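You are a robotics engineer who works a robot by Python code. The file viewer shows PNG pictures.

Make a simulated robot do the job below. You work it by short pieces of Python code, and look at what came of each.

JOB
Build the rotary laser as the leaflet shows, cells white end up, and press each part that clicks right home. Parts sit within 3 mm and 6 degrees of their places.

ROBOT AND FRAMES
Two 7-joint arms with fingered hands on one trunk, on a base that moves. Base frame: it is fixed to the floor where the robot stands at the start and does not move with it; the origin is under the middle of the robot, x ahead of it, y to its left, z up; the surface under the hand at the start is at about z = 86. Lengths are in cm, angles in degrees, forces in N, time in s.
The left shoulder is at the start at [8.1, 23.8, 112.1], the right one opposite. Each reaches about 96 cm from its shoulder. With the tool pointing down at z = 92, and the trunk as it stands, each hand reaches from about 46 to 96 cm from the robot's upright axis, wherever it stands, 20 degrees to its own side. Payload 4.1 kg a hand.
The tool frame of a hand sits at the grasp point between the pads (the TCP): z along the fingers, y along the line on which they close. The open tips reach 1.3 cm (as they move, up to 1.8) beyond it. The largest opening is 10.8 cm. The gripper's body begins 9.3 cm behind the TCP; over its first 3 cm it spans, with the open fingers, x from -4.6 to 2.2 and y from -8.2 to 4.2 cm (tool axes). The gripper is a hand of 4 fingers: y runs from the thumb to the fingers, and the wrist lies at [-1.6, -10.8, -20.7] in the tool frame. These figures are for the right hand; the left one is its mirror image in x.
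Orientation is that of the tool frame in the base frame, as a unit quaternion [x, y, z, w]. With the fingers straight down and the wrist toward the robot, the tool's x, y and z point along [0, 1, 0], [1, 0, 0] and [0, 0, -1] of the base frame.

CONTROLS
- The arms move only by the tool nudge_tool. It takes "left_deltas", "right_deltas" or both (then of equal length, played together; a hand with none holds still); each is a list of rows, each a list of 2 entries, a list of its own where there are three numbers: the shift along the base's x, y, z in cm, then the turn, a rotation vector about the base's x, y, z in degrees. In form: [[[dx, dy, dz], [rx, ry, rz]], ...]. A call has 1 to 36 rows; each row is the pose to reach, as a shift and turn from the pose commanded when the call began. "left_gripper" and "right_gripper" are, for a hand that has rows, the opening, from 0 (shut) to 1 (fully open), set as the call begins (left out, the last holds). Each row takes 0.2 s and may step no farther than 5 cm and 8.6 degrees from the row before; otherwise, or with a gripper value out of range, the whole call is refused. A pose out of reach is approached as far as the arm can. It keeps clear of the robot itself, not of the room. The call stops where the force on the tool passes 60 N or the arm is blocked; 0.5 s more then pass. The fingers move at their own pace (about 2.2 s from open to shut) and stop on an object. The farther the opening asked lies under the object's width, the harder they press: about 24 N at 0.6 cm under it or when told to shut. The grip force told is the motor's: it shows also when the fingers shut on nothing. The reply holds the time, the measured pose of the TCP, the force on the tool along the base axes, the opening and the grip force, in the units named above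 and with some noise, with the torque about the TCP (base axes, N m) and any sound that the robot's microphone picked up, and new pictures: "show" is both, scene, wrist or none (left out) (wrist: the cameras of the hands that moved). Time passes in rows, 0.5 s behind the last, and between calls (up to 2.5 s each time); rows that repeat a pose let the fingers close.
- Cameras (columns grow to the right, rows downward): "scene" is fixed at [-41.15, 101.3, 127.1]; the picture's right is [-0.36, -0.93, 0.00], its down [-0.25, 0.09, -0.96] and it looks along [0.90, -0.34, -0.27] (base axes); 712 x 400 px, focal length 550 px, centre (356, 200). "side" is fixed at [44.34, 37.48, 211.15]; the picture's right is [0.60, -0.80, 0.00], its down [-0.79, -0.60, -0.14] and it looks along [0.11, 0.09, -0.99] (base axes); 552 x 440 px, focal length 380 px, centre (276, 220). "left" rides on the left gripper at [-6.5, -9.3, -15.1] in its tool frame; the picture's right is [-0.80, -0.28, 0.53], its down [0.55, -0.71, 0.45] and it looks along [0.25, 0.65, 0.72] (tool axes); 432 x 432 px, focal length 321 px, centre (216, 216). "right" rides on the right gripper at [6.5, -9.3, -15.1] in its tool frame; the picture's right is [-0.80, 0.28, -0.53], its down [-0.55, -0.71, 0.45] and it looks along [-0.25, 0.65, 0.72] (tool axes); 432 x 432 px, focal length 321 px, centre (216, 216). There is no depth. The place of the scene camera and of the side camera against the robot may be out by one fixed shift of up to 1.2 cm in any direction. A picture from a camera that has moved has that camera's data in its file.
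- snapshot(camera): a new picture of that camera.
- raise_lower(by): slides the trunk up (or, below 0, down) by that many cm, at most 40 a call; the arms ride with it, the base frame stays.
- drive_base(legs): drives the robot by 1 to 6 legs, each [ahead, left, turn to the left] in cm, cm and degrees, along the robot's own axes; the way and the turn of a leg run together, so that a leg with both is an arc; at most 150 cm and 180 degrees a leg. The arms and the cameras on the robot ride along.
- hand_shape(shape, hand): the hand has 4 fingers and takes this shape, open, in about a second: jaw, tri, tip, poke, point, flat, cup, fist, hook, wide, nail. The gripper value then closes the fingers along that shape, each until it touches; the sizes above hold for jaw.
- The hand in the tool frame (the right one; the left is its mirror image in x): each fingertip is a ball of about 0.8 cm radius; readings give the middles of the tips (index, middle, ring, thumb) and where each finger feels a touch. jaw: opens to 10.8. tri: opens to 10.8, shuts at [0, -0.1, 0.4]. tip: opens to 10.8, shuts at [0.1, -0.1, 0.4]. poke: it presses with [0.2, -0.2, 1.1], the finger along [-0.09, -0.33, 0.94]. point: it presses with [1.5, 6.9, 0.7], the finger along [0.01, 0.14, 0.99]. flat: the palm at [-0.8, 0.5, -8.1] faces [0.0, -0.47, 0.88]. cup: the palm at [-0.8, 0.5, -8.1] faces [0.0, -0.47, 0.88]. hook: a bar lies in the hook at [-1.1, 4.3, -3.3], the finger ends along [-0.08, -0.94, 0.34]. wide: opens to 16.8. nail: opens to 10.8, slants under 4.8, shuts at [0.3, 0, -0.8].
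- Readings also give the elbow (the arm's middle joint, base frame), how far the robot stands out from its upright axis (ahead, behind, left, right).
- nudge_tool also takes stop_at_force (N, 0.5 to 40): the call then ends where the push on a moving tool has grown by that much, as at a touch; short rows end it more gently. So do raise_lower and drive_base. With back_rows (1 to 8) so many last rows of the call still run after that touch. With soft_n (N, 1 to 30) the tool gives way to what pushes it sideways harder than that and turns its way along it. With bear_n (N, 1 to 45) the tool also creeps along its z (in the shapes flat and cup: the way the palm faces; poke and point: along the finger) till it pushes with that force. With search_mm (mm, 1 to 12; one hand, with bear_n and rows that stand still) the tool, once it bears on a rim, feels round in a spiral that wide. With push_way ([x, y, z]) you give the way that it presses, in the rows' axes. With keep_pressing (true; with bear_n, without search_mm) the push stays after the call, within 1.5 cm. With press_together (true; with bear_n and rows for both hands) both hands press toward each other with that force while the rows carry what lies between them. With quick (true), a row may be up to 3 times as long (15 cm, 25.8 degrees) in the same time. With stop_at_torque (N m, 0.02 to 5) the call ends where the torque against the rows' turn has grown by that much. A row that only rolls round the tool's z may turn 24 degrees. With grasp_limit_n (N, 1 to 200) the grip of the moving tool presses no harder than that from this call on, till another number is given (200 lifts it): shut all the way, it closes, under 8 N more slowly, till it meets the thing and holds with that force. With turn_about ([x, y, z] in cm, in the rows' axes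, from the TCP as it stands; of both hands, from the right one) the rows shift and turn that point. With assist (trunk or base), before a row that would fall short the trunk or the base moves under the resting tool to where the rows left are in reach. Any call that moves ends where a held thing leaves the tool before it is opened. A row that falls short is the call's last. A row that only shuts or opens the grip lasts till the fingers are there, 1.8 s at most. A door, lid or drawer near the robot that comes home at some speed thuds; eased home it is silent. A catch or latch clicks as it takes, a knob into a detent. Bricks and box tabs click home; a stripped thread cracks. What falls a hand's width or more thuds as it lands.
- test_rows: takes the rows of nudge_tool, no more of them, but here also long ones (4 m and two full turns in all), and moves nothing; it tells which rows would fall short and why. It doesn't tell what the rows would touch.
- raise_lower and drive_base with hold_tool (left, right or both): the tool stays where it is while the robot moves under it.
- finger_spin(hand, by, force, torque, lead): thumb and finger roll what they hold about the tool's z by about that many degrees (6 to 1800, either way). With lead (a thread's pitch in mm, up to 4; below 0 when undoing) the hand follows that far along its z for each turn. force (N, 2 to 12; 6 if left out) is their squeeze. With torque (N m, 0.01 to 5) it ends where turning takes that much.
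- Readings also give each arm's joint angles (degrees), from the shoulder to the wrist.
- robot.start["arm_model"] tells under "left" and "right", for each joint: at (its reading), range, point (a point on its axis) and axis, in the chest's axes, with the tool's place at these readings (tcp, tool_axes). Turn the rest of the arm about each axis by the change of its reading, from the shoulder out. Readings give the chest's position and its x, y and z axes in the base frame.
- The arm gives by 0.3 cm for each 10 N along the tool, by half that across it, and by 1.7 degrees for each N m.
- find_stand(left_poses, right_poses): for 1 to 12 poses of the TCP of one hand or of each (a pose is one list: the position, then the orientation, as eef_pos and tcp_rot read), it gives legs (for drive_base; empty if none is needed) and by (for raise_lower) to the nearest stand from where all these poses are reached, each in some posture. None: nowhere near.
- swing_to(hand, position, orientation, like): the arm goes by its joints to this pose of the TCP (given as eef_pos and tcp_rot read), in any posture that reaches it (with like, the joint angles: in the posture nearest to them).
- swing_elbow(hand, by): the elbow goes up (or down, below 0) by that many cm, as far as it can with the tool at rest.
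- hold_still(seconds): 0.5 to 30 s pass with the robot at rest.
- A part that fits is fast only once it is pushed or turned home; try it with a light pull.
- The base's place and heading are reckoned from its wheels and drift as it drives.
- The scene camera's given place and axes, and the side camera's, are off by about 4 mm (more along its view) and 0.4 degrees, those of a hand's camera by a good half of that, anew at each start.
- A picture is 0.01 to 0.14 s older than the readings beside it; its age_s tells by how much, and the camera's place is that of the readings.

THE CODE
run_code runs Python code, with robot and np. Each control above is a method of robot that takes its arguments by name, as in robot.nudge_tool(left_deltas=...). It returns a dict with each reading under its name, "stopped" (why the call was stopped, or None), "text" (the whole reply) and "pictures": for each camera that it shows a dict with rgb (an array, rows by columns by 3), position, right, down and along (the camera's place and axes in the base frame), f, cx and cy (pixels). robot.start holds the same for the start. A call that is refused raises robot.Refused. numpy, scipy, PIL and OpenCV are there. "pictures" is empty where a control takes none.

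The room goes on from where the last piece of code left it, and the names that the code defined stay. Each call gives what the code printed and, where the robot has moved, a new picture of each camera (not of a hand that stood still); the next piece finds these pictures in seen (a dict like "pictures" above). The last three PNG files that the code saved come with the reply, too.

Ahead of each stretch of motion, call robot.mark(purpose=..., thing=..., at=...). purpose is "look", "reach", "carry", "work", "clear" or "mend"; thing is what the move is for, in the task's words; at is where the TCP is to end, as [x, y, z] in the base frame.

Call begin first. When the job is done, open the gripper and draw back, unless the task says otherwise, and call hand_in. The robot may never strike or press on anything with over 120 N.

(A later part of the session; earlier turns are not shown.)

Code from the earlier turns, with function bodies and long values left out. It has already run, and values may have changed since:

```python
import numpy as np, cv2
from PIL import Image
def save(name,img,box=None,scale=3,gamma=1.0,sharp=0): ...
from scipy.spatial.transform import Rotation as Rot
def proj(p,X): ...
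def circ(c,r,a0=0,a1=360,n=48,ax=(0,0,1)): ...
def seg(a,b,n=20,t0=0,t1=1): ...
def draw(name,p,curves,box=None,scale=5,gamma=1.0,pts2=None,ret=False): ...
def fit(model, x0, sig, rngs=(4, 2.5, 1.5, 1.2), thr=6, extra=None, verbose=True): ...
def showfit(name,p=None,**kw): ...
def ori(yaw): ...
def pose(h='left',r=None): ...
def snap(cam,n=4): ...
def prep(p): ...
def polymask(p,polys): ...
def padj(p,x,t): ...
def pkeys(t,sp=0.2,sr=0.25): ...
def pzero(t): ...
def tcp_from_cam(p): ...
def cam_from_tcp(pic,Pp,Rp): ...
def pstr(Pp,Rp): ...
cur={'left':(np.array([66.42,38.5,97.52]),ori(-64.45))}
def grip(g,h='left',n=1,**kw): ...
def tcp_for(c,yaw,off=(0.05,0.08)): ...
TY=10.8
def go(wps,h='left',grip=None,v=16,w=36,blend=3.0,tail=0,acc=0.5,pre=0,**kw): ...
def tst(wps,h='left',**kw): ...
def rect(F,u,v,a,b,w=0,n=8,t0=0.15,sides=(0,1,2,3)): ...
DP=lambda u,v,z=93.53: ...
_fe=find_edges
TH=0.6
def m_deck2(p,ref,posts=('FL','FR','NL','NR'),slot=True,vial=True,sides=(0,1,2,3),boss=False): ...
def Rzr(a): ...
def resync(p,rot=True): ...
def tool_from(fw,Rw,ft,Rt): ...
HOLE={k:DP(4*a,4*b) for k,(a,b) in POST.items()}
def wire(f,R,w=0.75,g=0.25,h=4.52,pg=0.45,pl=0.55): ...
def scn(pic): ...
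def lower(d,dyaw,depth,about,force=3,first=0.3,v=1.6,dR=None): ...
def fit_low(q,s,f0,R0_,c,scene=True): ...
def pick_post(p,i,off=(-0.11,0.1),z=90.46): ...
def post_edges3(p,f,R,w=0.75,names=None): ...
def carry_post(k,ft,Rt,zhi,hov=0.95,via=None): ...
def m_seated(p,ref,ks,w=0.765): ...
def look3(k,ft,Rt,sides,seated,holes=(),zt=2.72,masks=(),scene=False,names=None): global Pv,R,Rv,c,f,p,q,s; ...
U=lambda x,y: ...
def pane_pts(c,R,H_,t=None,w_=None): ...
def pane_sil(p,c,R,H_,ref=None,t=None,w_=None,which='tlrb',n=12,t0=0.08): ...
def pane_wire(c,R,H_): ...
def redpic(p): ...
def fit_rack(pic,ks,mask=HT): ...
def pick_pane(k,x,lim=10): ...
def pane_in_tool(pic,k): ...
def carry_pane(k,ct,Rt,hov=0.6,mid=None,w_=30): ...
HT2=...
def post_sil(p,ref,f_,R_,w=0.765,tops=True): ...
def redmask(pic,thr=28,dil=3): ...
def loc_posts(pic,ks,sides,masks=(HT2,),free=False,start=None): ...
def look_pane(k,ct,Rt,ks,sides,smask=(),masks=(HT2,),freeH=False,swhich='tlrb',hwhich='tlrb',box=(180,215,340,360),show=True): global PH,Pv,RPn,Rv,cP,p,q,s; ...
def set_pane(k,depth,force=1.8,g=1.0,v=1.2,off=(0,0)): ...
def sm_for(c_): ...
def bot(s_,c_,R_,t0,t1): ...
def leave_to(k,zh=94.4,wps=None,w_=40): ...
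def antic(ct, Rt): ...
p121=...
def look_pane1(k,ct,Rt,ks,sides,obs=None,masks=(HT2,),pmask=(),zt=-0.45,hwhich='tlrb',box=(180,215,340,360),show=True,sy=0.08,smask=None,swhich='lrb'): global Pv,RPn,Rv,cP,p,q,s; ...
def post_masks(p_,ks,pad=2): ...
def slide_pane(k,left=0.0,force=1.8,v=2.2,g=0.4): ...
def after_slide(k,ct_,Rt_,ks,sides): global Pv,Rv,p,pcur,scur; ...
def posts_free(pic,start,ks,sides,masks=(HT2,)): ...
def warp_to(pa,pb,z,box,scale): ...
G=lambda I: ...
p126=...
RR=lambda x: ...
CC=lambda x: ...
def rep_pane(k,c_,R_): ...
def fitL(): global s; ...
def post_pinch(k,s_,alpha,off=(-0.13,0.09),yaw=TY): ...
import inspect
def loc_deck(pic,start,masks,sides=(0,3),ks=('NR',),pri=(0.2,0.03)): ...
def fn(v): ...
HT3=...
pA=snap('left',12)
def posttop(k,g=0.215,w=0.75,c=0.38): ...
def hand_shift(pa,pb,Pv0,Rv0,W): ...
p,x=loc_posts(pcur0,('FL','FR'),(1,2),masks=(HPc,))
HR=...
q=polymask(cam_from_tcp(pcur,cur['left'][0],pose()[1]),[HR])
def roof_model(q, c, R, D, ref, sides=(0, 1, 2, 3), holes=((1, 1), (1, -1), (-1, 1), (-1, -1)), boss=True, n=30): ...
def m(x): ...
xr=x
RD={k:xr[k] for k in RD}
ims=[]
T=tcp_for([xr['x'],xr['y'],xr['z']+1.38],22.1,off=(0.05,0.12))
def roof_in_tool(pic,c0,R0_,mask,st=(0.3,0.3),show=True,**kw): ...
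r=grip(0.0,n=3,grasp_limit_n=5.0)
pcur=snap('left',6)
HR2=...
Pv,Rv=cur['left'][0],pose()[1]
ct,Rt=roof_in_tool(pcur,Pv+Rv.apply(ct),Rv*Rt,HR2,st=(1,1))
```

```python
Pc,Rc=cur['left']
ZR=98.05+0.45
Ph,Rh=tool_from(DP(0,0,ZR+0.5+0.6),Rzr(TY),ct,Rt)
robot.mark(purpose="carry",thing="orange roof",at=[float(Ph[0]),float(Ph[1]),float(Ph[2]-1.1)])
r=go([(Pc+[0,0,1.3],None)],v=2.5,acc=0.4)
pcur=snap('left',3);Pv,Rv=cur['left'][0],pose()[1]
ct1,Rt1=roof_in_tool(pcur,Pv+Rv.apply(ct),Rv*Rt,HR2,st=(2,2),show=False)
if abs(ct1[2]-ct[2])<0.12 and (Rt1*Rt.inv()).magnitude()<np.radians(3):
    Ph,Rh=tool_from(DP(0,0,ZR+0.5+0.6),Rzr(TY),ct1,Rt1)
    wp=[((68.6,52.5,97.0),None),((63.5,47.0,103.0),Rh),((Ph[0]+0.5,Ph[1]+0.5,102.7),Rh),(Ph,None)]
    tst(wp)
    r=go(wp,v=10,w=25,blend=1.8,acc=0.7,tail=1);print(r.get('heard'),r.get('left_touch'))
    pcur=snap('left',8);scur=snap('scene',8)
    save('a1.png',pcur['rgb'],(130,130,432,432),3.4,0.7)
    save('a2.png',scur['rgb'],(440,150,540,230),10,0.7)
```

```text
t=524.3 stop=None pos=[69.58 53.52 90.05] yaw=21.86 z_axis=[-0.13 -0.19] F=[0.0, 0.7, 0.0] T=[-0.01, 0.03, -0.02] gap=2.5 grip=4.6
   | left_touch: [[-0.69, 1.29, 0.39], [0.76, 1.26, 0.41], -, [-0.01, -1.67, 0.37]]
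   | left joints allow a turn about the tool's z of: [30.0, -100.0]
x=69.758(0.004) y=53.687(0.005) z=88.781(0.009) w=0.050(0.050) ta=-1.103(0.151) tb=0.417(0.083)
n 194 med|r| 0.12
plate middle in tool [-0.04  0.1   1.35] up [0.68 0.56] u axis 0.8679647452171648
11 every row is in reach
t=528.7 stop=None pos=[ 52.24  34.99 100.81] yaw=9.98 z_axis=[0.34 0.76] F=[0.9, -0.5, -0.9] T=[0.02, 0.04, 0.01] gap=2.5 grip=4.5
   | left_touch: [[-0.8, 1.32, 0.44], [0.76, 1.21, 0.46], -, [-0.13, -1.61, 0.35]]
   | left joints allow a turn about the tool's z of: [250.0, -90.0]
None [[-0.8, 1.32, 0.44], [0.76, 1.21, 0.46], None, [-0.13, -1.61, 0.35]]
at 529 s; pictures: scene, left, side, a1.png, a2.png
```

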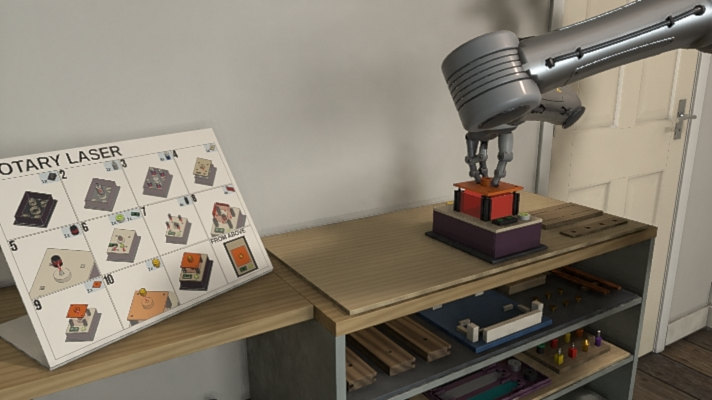

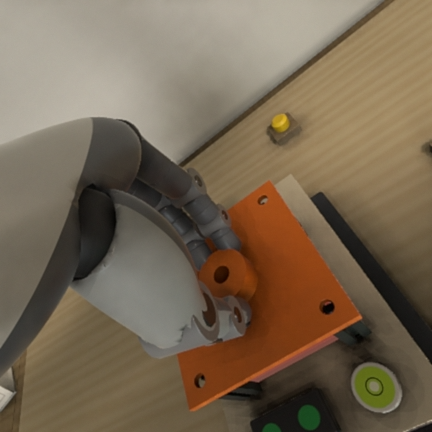

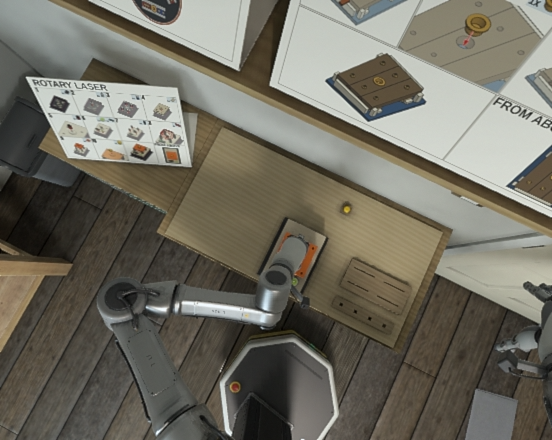

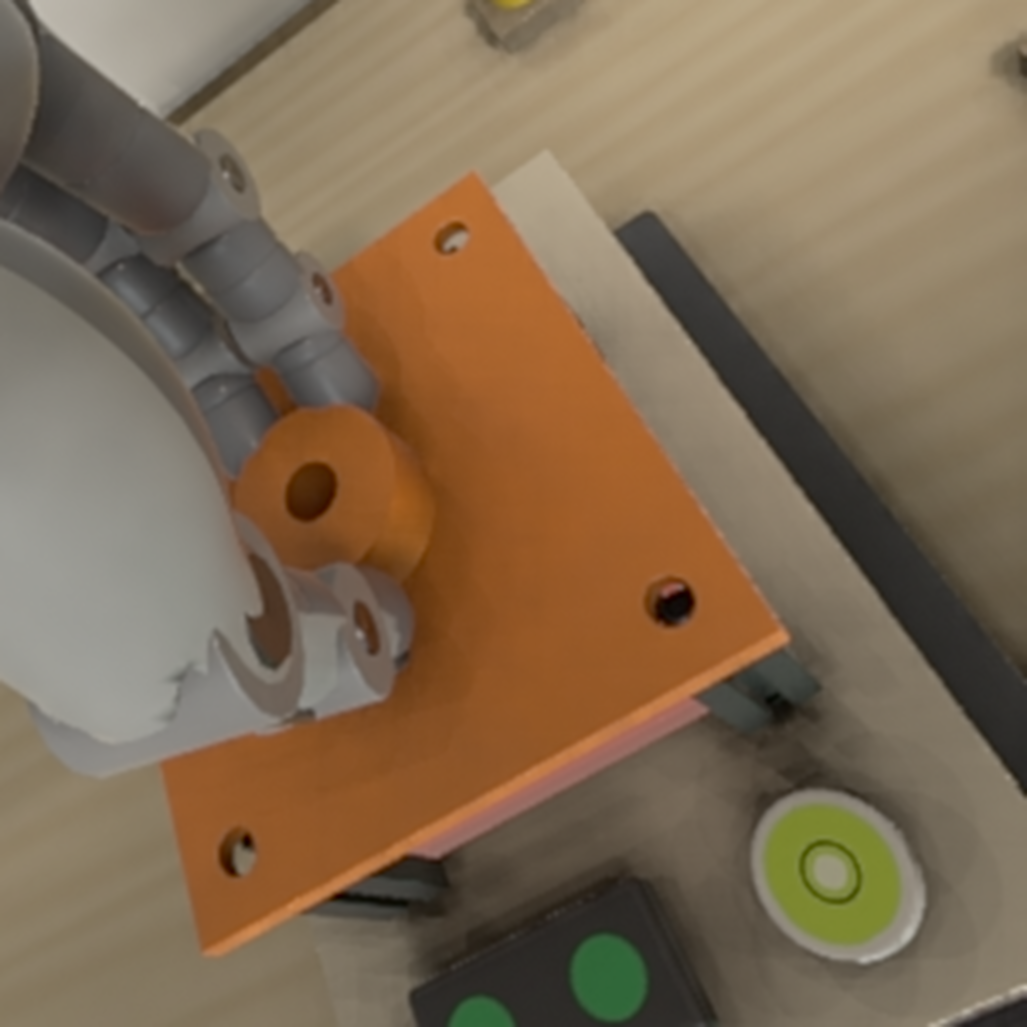

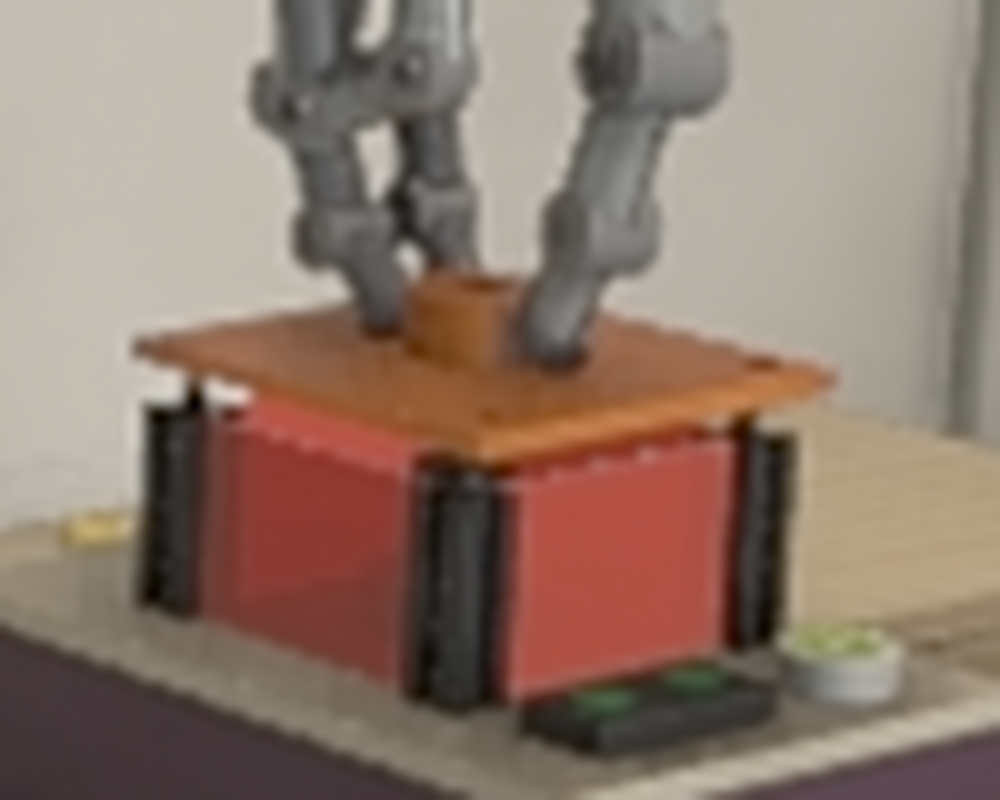

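```python
pR0,sR0=pcur,scur
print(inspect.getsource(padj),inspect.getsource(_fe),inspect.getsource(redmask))
# earlier registered views
views={}
views['A']=loc_posts(pA,('FR','NR','NL'),(1,2,3),masks=(HT3,),start=(np.array([48.45,34.3,101.88]),tcp_from_cam(pA)[1]))[0]
for nm in ('p115','p121','p126','p127','p129'):
    pp=globals()[nm];print(nm,pstr(*tcp_from_cam(pp)),'vial px',np.round(proj(pp,DP(-7.3,-3.4,94.7)[None])[0]),'keys',np.round(proj(pp,DP(-7.3,2.0,94.3)[None])[0]))
save('a.png',pR0['rgb'],(225,340,432,432),5,0.7)
```

```text
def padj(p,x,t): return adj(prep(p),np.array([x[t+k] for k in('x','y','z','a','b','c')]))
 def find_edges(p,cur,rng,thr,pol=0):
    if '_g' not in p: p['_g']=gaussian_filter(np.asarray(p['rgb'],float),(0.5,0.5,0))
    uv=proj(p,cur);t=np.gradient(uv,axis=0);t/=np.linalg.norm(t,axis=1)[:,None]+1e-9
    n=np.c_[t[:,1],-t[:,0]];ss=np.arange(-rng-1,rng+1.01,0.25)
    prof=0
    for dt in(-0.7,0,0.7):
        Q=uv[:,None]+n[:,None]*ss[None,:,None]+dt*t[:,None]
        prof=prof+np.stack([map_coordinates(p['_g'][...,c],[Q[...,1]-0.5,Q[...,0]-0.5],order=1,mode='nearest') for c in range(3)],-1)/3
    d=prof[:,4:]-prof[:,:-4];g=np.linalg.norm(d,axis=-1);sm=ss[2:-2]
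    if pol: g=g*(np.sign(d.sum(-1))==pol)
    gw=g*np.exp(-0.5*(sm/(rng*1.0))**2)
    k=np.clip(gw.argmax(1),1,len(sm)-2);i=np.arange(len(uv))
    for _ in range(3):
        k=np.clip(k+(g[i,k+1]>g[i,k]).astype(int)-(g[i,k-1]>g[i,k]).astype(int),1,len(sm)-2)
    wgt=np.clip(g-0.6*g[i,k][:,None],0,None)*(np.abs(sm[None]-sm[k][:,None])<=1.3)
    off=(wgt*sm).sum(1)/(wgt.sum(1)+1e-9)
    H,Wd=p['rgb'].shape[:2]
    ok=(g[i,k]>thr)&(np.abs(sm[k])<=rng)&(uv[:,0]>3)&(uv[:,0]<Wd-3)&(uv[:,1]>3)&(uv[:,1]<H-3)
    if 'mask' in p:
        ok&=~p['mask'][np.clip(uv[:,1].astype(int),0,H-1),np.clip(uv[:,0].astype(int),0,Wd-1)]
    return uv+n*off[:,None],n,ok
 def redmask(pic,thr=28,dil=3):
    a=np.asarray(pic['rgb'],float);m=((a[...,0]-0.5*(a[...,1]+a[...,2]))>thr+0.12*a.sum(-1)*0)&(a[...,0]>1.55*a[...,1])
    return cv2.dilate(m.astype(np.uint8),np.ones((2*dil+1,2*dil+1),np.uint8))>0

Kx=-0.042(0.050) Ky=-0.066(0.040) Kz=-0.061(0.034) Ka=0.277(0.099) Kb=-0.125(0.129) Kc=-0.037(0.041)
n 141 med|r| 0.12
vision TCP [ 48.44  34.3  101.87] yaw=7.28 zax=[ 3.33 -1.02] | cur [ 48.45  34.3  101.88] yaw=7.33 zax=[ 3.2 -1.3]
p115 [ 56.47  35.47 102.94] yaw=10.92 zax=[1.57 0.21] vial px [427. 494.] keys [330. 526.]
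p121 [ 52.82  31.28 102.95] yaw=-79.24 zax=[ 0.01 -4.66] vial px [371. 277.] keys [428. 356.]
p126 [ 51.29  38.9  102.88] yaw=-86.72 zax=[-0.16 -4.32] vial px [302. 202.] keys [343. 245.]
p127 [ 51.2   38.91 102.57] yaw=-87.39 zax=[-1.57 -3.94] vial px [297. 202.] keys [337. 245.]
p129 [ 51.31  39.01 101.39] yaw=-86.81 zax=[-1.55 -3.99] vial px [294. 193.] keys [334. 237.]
at 529 s; pictures: a.png
```

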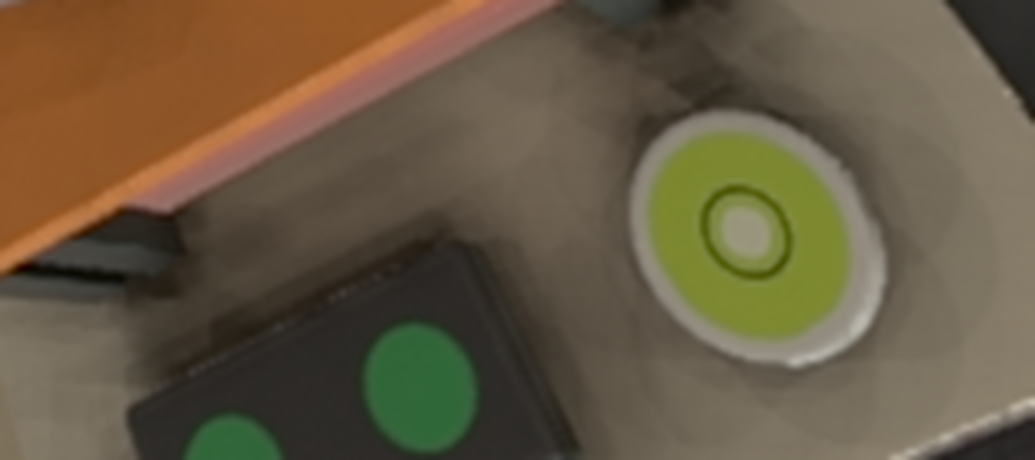

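```python
def reg(pp,start,ks,sides,masks):
    raw={k:v for k,v in pp.items()}
    return loc_posts(raw,ks,sides,masks=masks,start=start)[0]
cfg={'A':(('FR','NR','NL'),(1,2,3)),'R':(('FR','NR','NL'),(0,2,3)),'L':(('FL','NL','NR'),(1,2,3))}
P_,R_=tcp_from_cam(p121);views['R']=reg(p121,(P_+[0.3,0.0,-0.1],R_),*cfg['R'],(HT2,));views['R']=reg(p121,tcp_from_cam(views['R']),*cfg['R'],(HT2,))
P_,R_=tcp_from_cam(p126);views['L']=reg(p126,(P_+[0.3,0.1,-0.1],R_),*cfg['L'],(HT2,));views['L']=reg(p126,tcp_from_cam(views['L']),*cfg['L'],(HT2,))
showfit('b.png',box=(150,130,432,432),scale=3.4,gamma=0.6)
LM=dict(vu=-7.3,vv=-3.4,vz=1.2,vr=1.1,k1u=-7.3,k1v=0.9,k2u=-7.3,k2v=3.1,kz=0.95,kr=0.65)
def m_lm(p_,x,which='v12'):
    o=[]
    if 'v' in which: o.append((p_,circ(DP(x['vu'],x['vv'],93.53+x['vz']),x['vr'],0,350,36)))
    for i in '12':
        if i in which: o.append((p_,circ(DP(x['k'+i+'u'],x['k'+i+'v'],93.53+x['kz']),x['kr'],0,345,24)))
    return o
def mm(x): return [e for k in 'ARL' for e in m_lm(views[k],x)]
xl=fit(mm,LM,{k:0.3 for k in LM},rngs=(4,3,2,1.5,1.2),thr=6)
showfit('a.png',p=views['A'],box=(225,295,380,410),scale=6,gamma=0.7)
```

```text
Kx=-0.042(0.023) Ky=0.133(0.029) Kz=-0.259(0.030) Ka=-0.178(0.086) Kb=-0.233(0.065) Kc=0.066(0.051)
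n 105 med|r| 0.19
vision TCP [ 53.15  31.38 102.65] yaw=-79.19 zax=[ 0.24 -4.83] | cur [ 53.12  31.28 102.85] yaw=-79.24 zax=[ 0.01 -4.66]
Kx=-0.013(0.023) Ky=0.019(0.030) Kz=-0.024(0.029) Ka=-0.061(0.087) Kb=-0.040(0.067) Kc=-0.001(0.052)
n 104 med|r| 0.2
vision TCP [ 53.14  31.38 102.64] yaw=-79.20 zax=[ 0.28 -4.89] | cur [ 53.15  31.38 102.65] yaw=-79.19 zax=[ 0.24 -4.83]
Kx=-0.054(0.038) Ky=-0.086(0.034) Kz=-0.330(0.027) Ka=-0.042(0.089) Kb=-0.263(0.085) Kc=0.197(0.040)
n 165 med|r| 0.11
vision TCP [ 51.64  38.93 102.49] yaw=-86.55 zax=[ 0.11 -4.36] | cur [ 51.59  39.   102.78] yaw=-86.72 zax=[-0.16 -4.32]
Kx=-0.022(0.037) Ky=0.004(0.034) Kz=-0.005(0.027) Ka=-0.013(0.090) Kb=-0.048(0.085) Kc=0.015(0.040)
n 164 med|r| 0.1
vision TCP [ 51.63  38.93 102.49] yaw=-86.53 zax=[ 0.16 -4.37] | cur [ 51.64  38.93 102.49] yaw=-86.55 zax=[ 0.11 -4.36]
b.png box (150, 130, 432, 432) scale 3.4
vu=-7.298(0.005) vv=-3.403(0.006) vz=0.888(0.013) vr=1.203(0.004) k1u=-7.286(0.006) k1v=0.715(0.006) k2u=-7.302(0.007) k2v=3.280(0.007) kz=0.913(0.010) kr=0.632(0.003)
n 217 med|r| 0.16
a.png box (225, 295, 380, 410) scale 6
at 529 s; pictures: b.png, a.png
```

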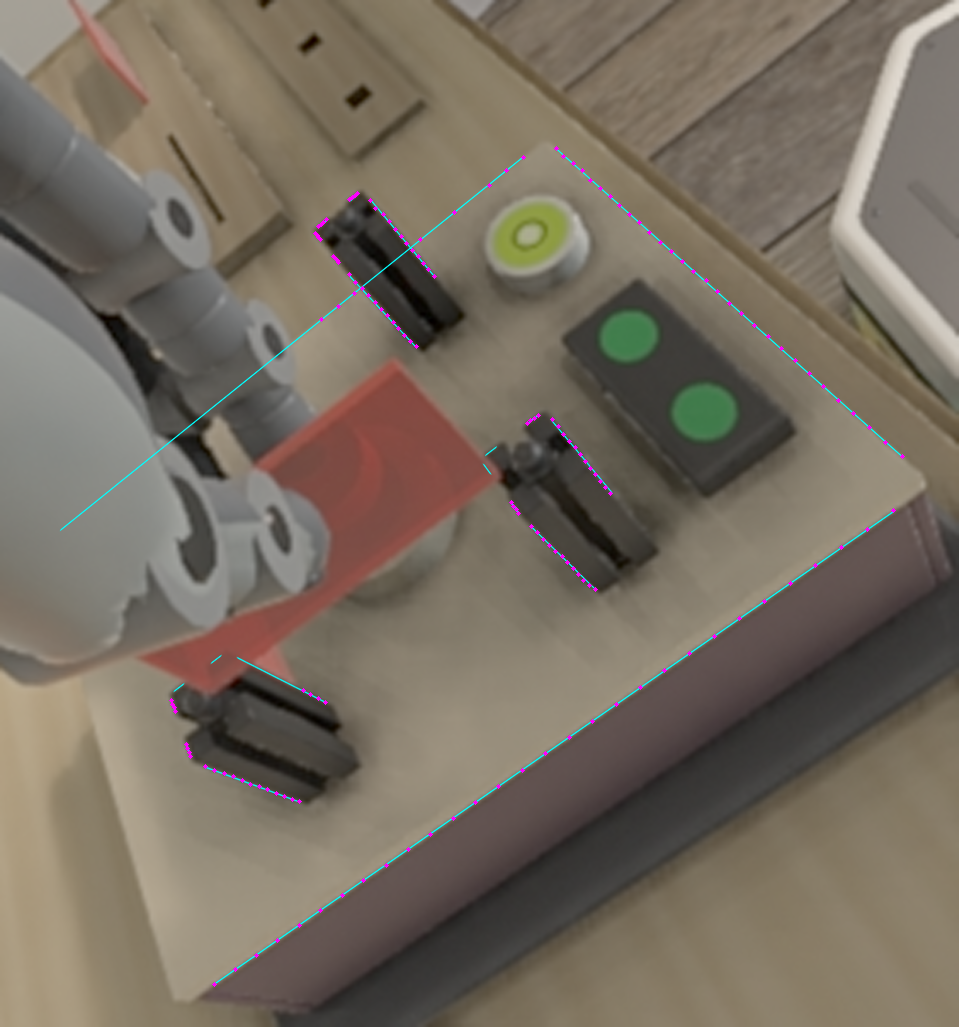

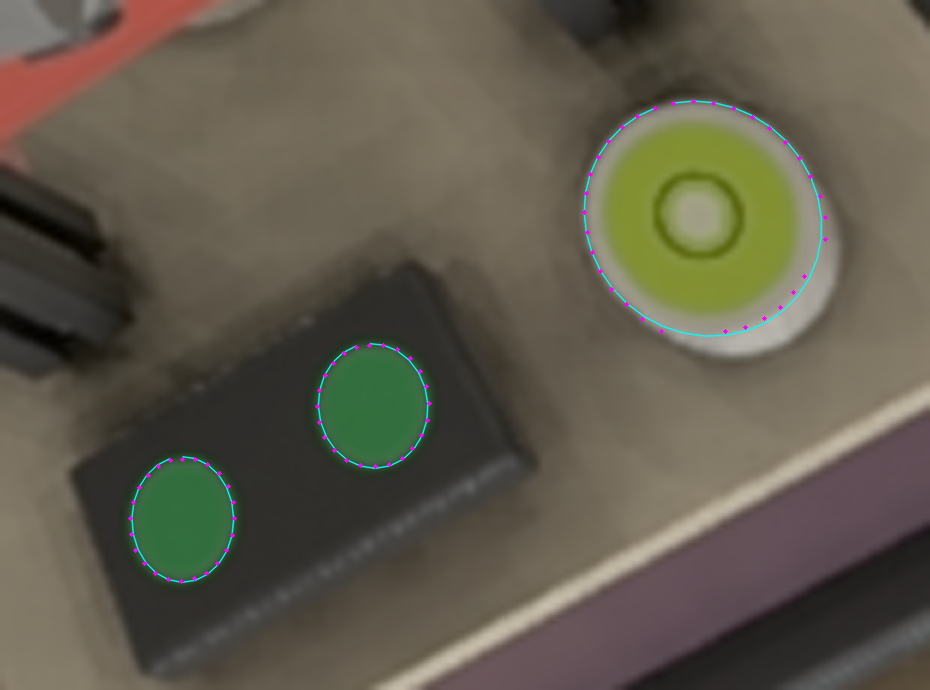

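```python
def m_lm(p_,x,which='vr12'):
    o=[]
    if 'v' in which: o.append((p_,circ(DP(x['vu'],x['vv'],93.53+x['vz']),x['vr'],0,350,30)))
    if 'r' in which: o.append((p_,circ(DP(x['vu'],x['vv'],93.53+x['vz']+0.01),x['rr'],0,340,18),2))
    for i in '12':
        if i in which: o.append((p_,circ(DP(x['k'+i+'u'],x['k'+i+'v'],93.53+x['kz']),x['kr'],0,345,24)))
    return o
LM={**xl,'vz':1.0,'vr':0.97,'rr':0.42}
LM=fit(mm,LM,{k:(0.05 if k in('vr','rr') else 0.2) for k in LM},rngs=(1.5,1.2,1.0),thr=6)
def orangemask(pic,dil=3):
    a=np.asarray(pic['rgb'],float);m=(a[...,0]>1.45*a[...,1])&(a[...,0]>2.0*a[...,2])&(a[...,0]>50)
    return cv2.dilate(m.astype(np.uint8),np.ones((2*dil+1,2*dil+1),np.uint8))>0
def look_roof(pic,ct,Rt,mask=HR2,show=True,start=None,sides=(0,1,2,3),rsides=(0,1,2,3),boss=True,holes=((1,-1),(-1,1),(-1,-1)),free=False):
    global p,cR,RR_,Pv,Rv,q
    st=start or (cur['left'][0],pose()[1]);prep(pic);polymask(pic,[mask]);pic['mask']=pic['mask']|orangemask(pic)|redmask(pic)
    p0=cam_from_tcp(pic,*st)
    def m(x):
        p_=padj(p0,x,'K');return m_deck2(p_,p0,posts=(),vial=False,slot=False,sides=sides,boss=False)+m_lm(p_,LM)
    x=fit(m,pzero('K'),pkeys('K',0.3,0.25),rngs=(6,4,2.5,1.5,1.2),thr=4)
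    if show: showfit('c.png',box=(200,160,432,432),scale=3.8,gamma=0.7)
    p=padj(p0,x,'K');Pv,Rv=tcp_from_cam(p);print('vision TCP',pstr(Pv,Rv),'| cur',pstr(*st))
    q=polymask(dict(p),[mask]);c0,R0_=(ct,Rt) if free else (Pv+Rv.apply(ct),Rv*Rt)
    g=lambda x:(np.array([x['x'],x['y'],x['z']]),Rot.from_rotvec(np.radians([x['ta'],x['tb'],x['w']]))*R0_)
    x=fit(lambda x:roof_model(q,*g(x),RD,(c0,R0_),sides=rsides,boss=boss,holes=holes),dict(x=c0[0],y=c0[1],z=c0[2],w=0,ta=0,tb=0),dict(x=.3,y=.3,z=.3,w=3,ta=2,tb=2),rngs=(5,3,2,1.5,1.2),thr=3)
    cR,RR_=g(x);Rs=Rzr(TY)
    print('centre',np.round(Rs.inv().apply(cR-RR_.apply([0,0,RD['t']])-DP(0,0,98.05)),3),'rot (about u,v,z)',np.round(np.degrees((Rs.inv()*RR_).as_rotvec()),2))
    for k,(a,b) in dict(FL=(1,1),FR=(1,-1),NL=(-1,1),NR=(-1,-1)).items():
        print('  ',k,np.round(Rs.inv().apply(cR+RR_.apply([4*a,4*b,-RD['t']])-HOLE[k]-[0,0,4.52]),3),end='')
    print()
    if show: showfit('a.png',box=(165,170,390,415),scale=4.4,gamma=0.8)
    ct,Rt=Rv.inv().apply(cR-Pv),Rv.inv()*RR_;print('in tool',np.round(ct,3),Rt.apply([0,0,57.3])[:2],Rt.apply([57.3,0,0])[0])
    return ct,Rt
ct2,Rt2=look_roof(pR0,ct1,Rt1)
```

```text
vu=-7.304(0.004) vv=-3.396(0.004) vz=0.911(0.010) vr=0.983(0.003) k1u=-7.286(0.006) k1v=0.715(0.006) k2u=-7.302(0.007) k2v=3.280(0.007) kz=0.913(0.010) kr=0.632(0.003) rr=0.410(0.004)
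n 260 med|r| 0.13
Kx=-0.380(0.048) Ky=-0.140(0.058) Kz=-0.117(0.036) Ka=0.289(0.160) Kb=-0.312(0.129) Kc=-0.171(0.049)
n 110 med|r| 0.16
c.png box (200, 160, 432, 432) scale 3.8
vision TCP [ 52.04  34.95 100.91] yaw=9.80 zax=[0.65 1.05] | cur [ 52.31  35.05 100.95] yaw=9.98 zax=[0.34 0.76]
x=52.161(0.005) y=34.953(0.005) z=99.533(0.010) w=0.751(0.056) ta=0.209(0.152) tb=0.468(0.105)
n 194 med|r| 0.18
centre [-0.28 -0.04  1.03] rot (about u,v,z) [0.53 0.15 0.63]
   FL [-0.33  0.01  1.05]   FR [-0.24  0.01  0.98]   NL [-0.33 -0.08  1.07]   NR [-0.24 -0.08  1.  ]
a.png box (165, 170, 390, 415) scale 4.4
in tool [-0.05  0.1   1.38] [0.39 0.99] 1.6121461559143984
at 529 s; pictures: c.png, a.png
```

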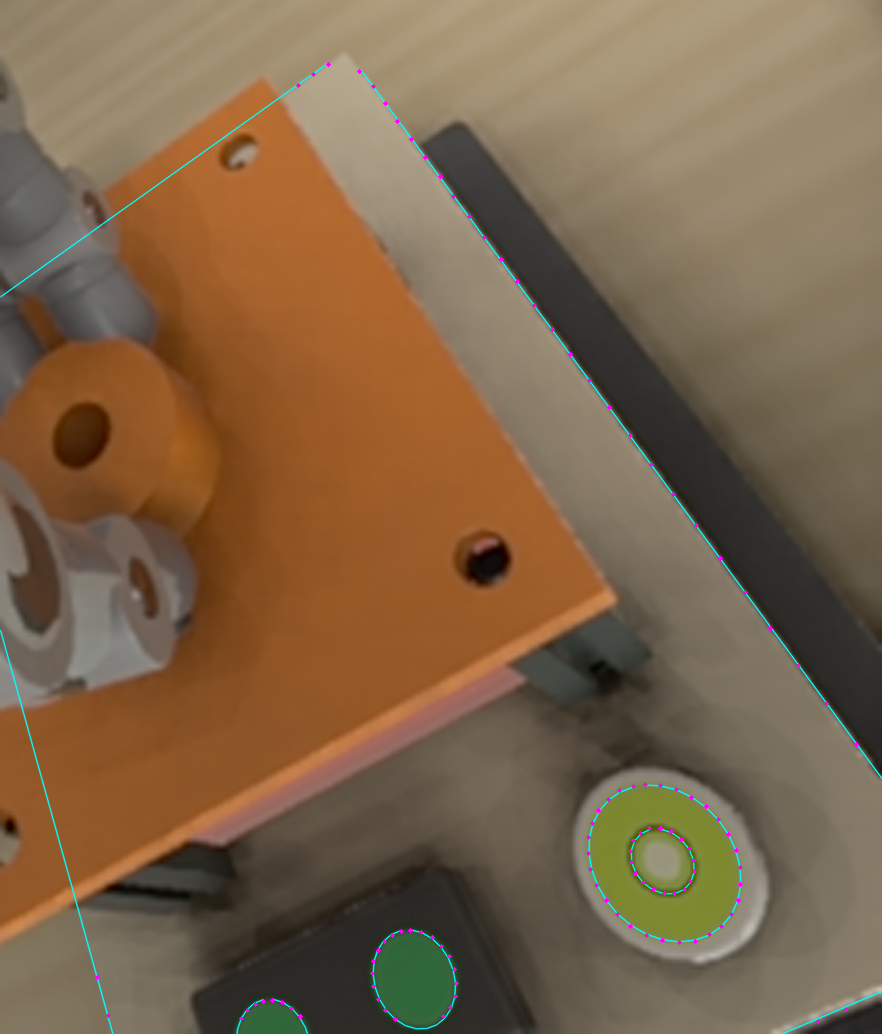

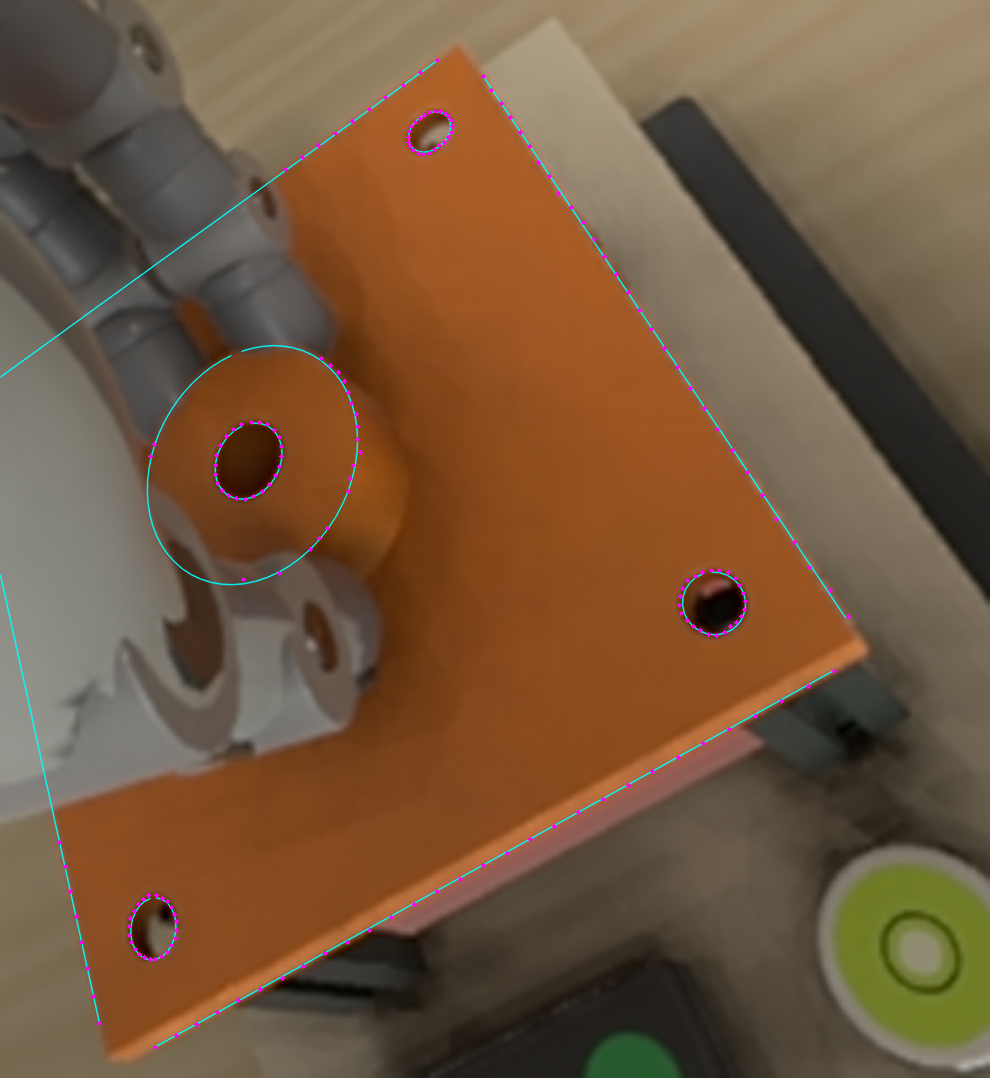

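```python
def roof_scene(sp,c,R,name='b.png'):
    s=scn(sp);a=RD['a'];t=RD['t']
    F=lambda c_,u,v,w=0:c_+R.apply([u,v,w])
    def m(x):
        s_=dict(s);s_['position']=s['position']+x['cu']*s['right']+x['cv']*s['down']
        c_=c+x['ru']*s['right']+[0,0,x['rz']];a_=a+x['da'];o=[]
        o.append((s_,seg(F(c_,a_,a_,0),F(c_,a_,-a_,0),12,0.05,0.42)))      # far edge against the wall
        o.append((s_,seg(F(c_,-a_,-a_,0),F(c_,a_,-a_,0),12,0.05,0.36)))    # right edge against the wall
        o.append((s_,seg(F(c_,a_,a_,-t),F(c_,-a_,a_,-t),20,0.03,0.97)))
        o.append((s_,seg(F(c_,-a_,a_,-t),F(c_,-a_,-a_,-t),20,0.03,0.97)))
        w=0.75+x['dw']
        for k,(u,v) in (('FL',(w,w)),('NR',(-w,-w)),('NL',(w,w)),('NL',(-w,-w))):
            o.append((s_,seg(HOLE[k]+Rzr(TY).apply([u,v,0.5]),HOLE[k]+Rzr(TY).apply([u,v,3.9]),10)))
        for i,e in enumerate(rect(lambda u,v,w_=0:DP(u,v,93.53+w_),0,0,9.5,6.5,-TH,20,0.05,(1,2))): o.append((s_,e))
        return o
    x=fit(m,dict(cu=0,cv=0,ru=0,rz=0,da=0,dw=0),dict(cu=.1,cv=.1,ru=.3,rz=.3,da=.1,dw=.05),rngs=(1.5,1.2,1.0),thr=6)
    showfit(name,box=(440,165,550,235),scale=9.5,gamma=0.7);return x
xs=roof_scene(sR0,cR,RR_)
```

```text
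cu=0.004(0.013) cv=-0.001(0.014) ru=0.011(0.054) rz=0.035(0.019) da=-0.004(0.035) dw=-0.024(0.009)
n 144 med|r| 0.07
b.png box (440, 165, 550, 235) scale 9.5
at 529 s; pictures: b.png
```

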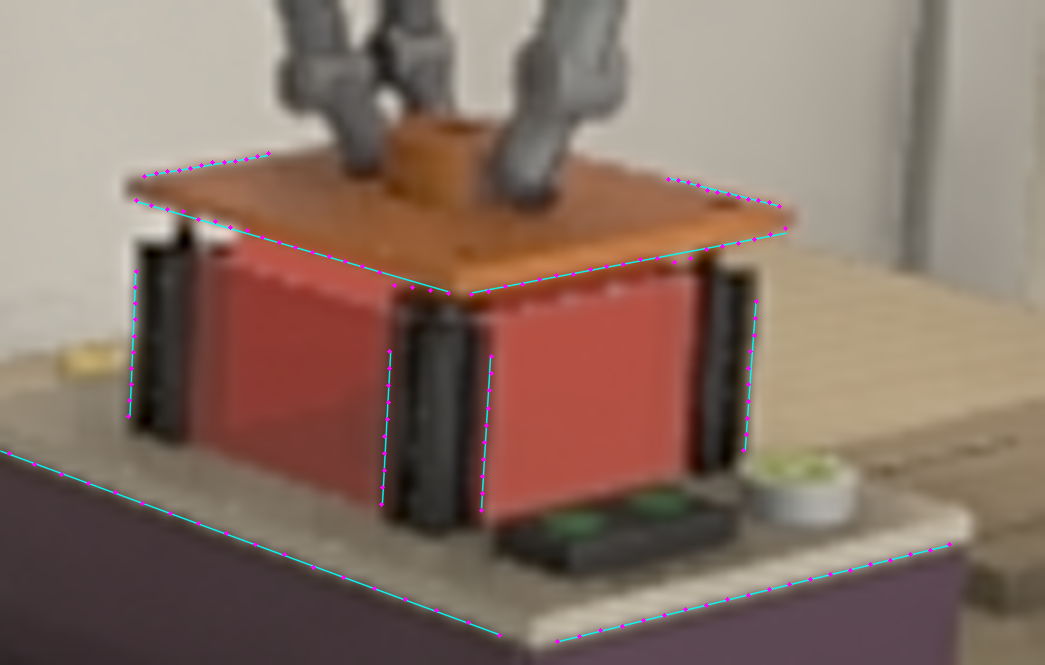

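```python
def set_roof(hgt,g=1.0,dyaw=0.0,force=2.0,v=0.8,first=0.05):
    resync(p,rot=False);b=cR-RR_.apply([0,0,RD['t']])
    dR=Rot.from_rotvec((Rzr(TY)*RR_.inv()).as_rotvec()*g)
    return lower((DP(0,0,0)-b)[:2],dyaw,b[2]-98.05-hgt,b,dR=dR,first=first,force=force,v=v)
r=set_roof(0.70,dyaw=-0.1,first=0.15,force=2.5)
pcur=snap('left',8);scur=snap('scene',8)
ct3,Rt3=look_roof(pcur,ct2,Rt2)
xs=roof_scene(scur,cR,RR_)
```

```text
t=529.9 stop=None pos=[ 52.48  34.93 100.6 ] yaw=9.41 z_axis=[0.48 0.04] F=[0.5, 0.5, -1.2] T=[0.02, -0.03, 0.01] gap=2.5 grip=5.2
   | left_touch: [[-0.79, 1.29, 0.42], [0.78, 1.25, 0.39], -, [0.0, -1.52, 0.35]]
   | left joints allow a turn about the tool's z of: [250.0, -90.0]
went down 0.21 None
Kx=-0.073(0.078) Ky=-0.101(0.065) Kz=-0.063(0.037) Ka=0.216(0.180) Kb=-0.126(0.215) Kc=-0.202(0.051)
n 97 med|r| 0.14
c.png box (200, 160, 432, 432) scale 3.8
vision TCP [ 52.28  34.98 100.57] yaw=9.20 zax=[0.61 0.25] | cur [ 52.3   35.06 100.59] yaw=9.41 zax=[0.48 0.04]
x=52.415(0.005) y=34.970(0.005) z=99.182(0.010) w=0.025(0.053) ta=0.125(0.150) tb=-0.029(0.102)
n 194 med|r| 0.17
centre [-0.03 -0.07  0.68] rot (about u,v,z) [-0.11  0.3   0.04]
   FL [-0.03 -0.07  0.65]   FR [-0.03 -0.07  0.66]   NL [-0.03 -0.07  0.69]   NR [-0.03 -0.07  0.7 ]
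a.png box (165, 170, 390, 415) scale 4.4
in tool [-0.04  0.11  1.39] [0.27 0.94] 1.6374707821518315
cu=0.004(0.013) cv=-0.001(0.014) ru=0.058(0.054) rz=0.074(0.019) da=-0.004(0.036) dw=-0.024(0.009)
n 142 med|r| 0.07
b.png box (440, 165, 550, 235) scale 9.5
at 530 s; pictures: scene, left, side, c.png, a.png, b.png
```

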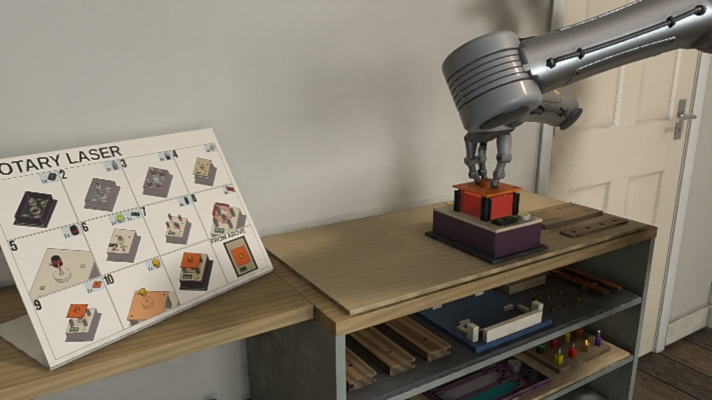

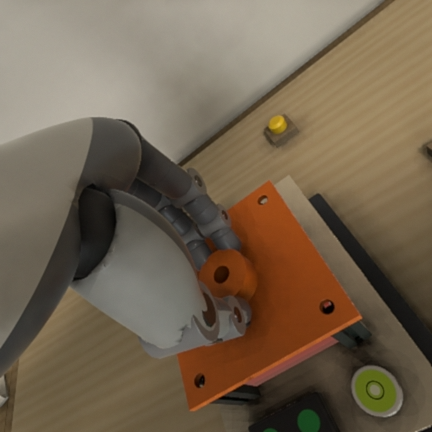

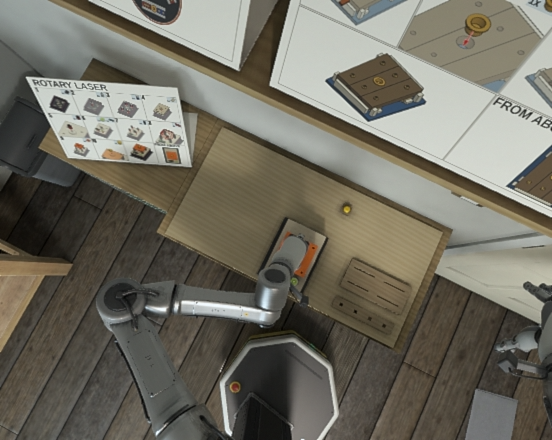

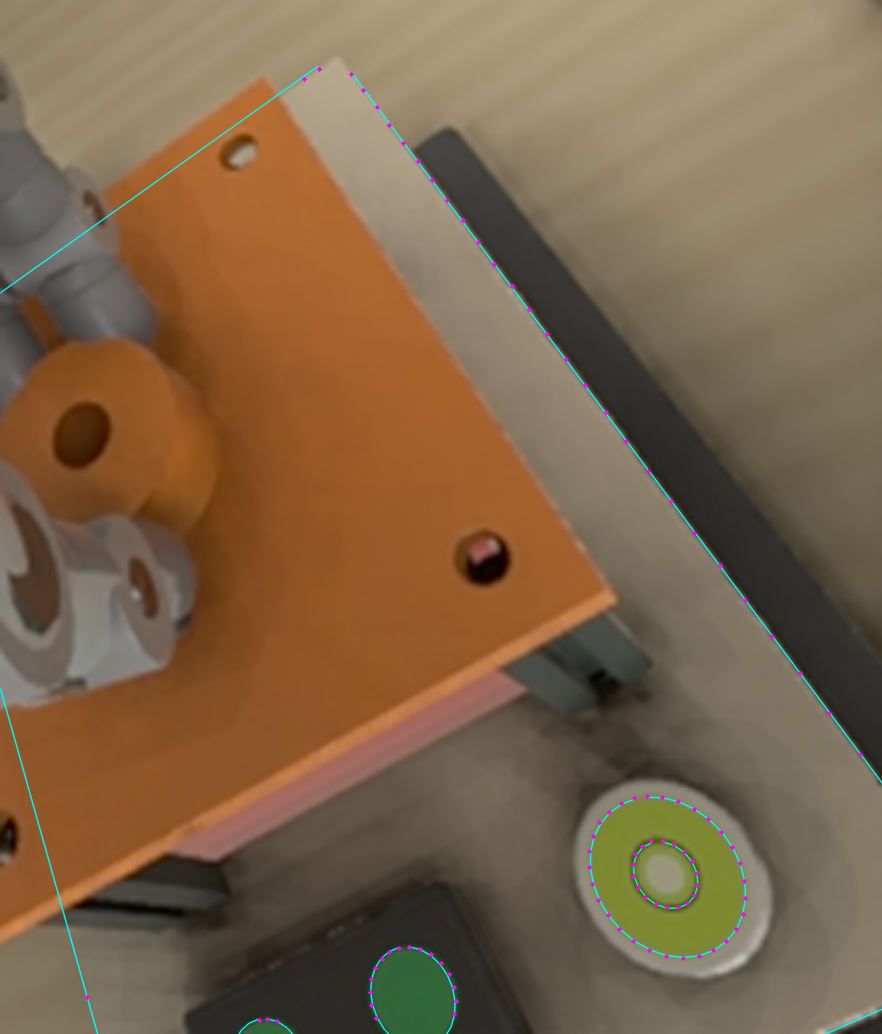

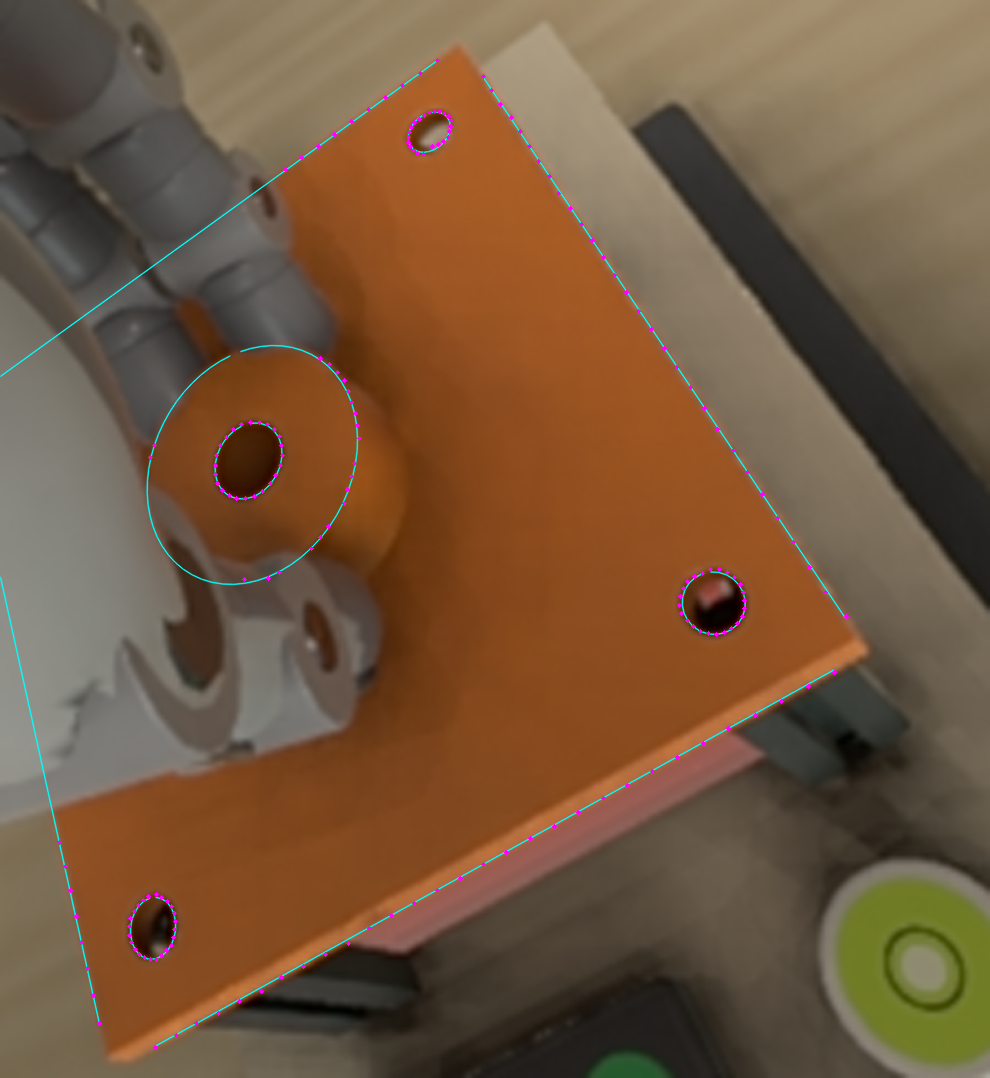

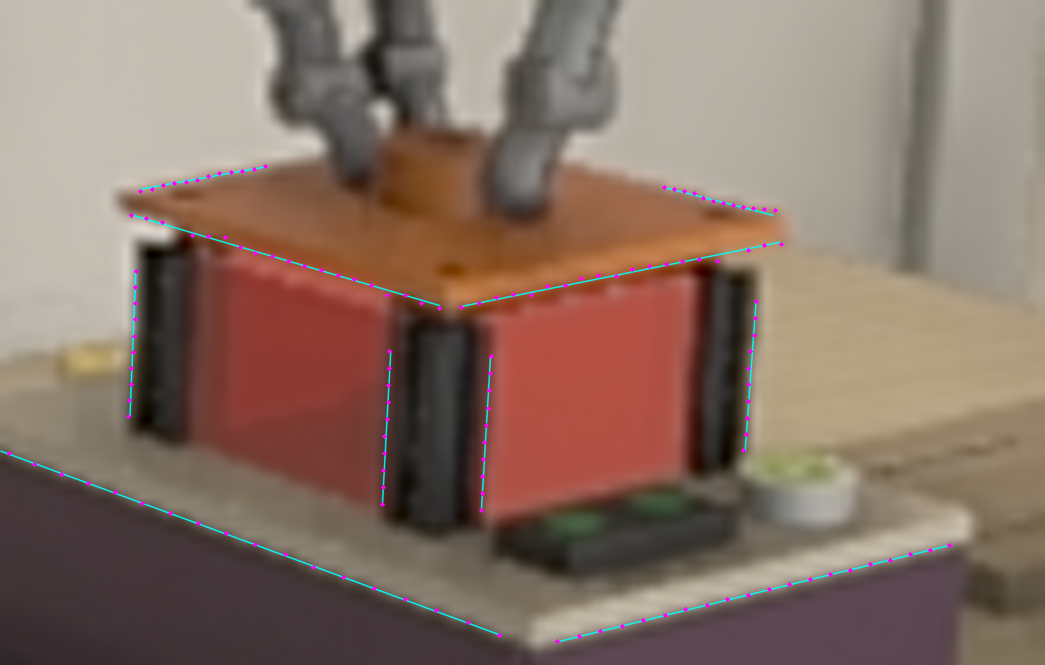

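```python
pR1=snap('left',16);sR1=snap('scene',16)
ct3,Rt3=look_roof(pR1,ct3,Rt3,show=False);xs=roof_scene(sR1,cR,RR_,name='z.png')
def holes_view(p_,name='a.png',ph=0.5):
    ims=[]
    for k,(a,b) in (('NR',(-1,-1)),('NL',(-1,1)),('FR',(1,-1))):
        c_=cR+RR_.apply([4*a,4*b,0]);uv=proj(p_,c_[None])[0].astype(int);bx=(uv[0]-14,uv[1]-14,uv[0]+14,uv[1]+14)
        cs=[circ(c_,RD['rh']),circ(c_-[0,0,RD['t']],RD['rh']),circ(HOLE[k]+[0,0,4.52+ph],0.2),circ(HOLE[k]+[0,0,4.52+ph-0.12],0.315)]
        ims.append(np.vstack([draw('',p_,[],box=bx,scale=14,gamma=0.5,ret=True),draw('',p_,cs,box=bx,scale=14,gamma=0.5,ret=True)]))
    Image.fromarray(np.hstack(ims)).save(name)
holes_view(p)
draw('b.png',p,[c_ for k in ('NR','NL') for c_ in wire(HOLE[k],Rzr(TY),g=0.22)[:12]],box=(205,300,385,410),scale=6,gamma=0.55)
```

```text
Kx=-0.075(0.077) Ky=-0.103(0.066) Kz=-0.063(0.037) Ka=0.221(0.182) Kb=-0.132(0.214) Kc=-0.200(0.051)
n 97 med|r| 0.12
vision TCP [ 52.28  34.98 100.57] yaw=9.20 zax=[0.62 0.26] | cur [ 52.3   35.06 100.59] yaw=9.41 zax=[0.48 0.04]
x=52.414(0.005) y=34.969(0.005) z=99.185(0.010) w=-0.000(0.053) ta=-0.003(0.150) tb=0.004(0.102)
n 194 med|r| 0.16
centre [-0.03 -0.07  0.68] rot (about u,v,z) [-0.11  0.3   0.04]
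   FL [-0.03 -0.07  0.65]   FR [-0.03 -0.07  0.67]   NL [-0.03 -0.07  0.69]   NR [-0.03 -0.07  0.71]
in tool [-0.04  0.11  1.39] [0.28 0.94] 1.6374274538347424
cu=0.005(0.013) cv=-0.001(0.014) ru=0.061(0.055) rz=0.070(0.019) da=-0.001(0.036) dw=-0.024(0.009)
n 142 med|r| 0.07
z.png box (440, 165, 550, 235) scale 9.5
b.png box (205, 300, 385, 410) scale 6
at 530 s; pictures: z.png, a.png, b.png
```

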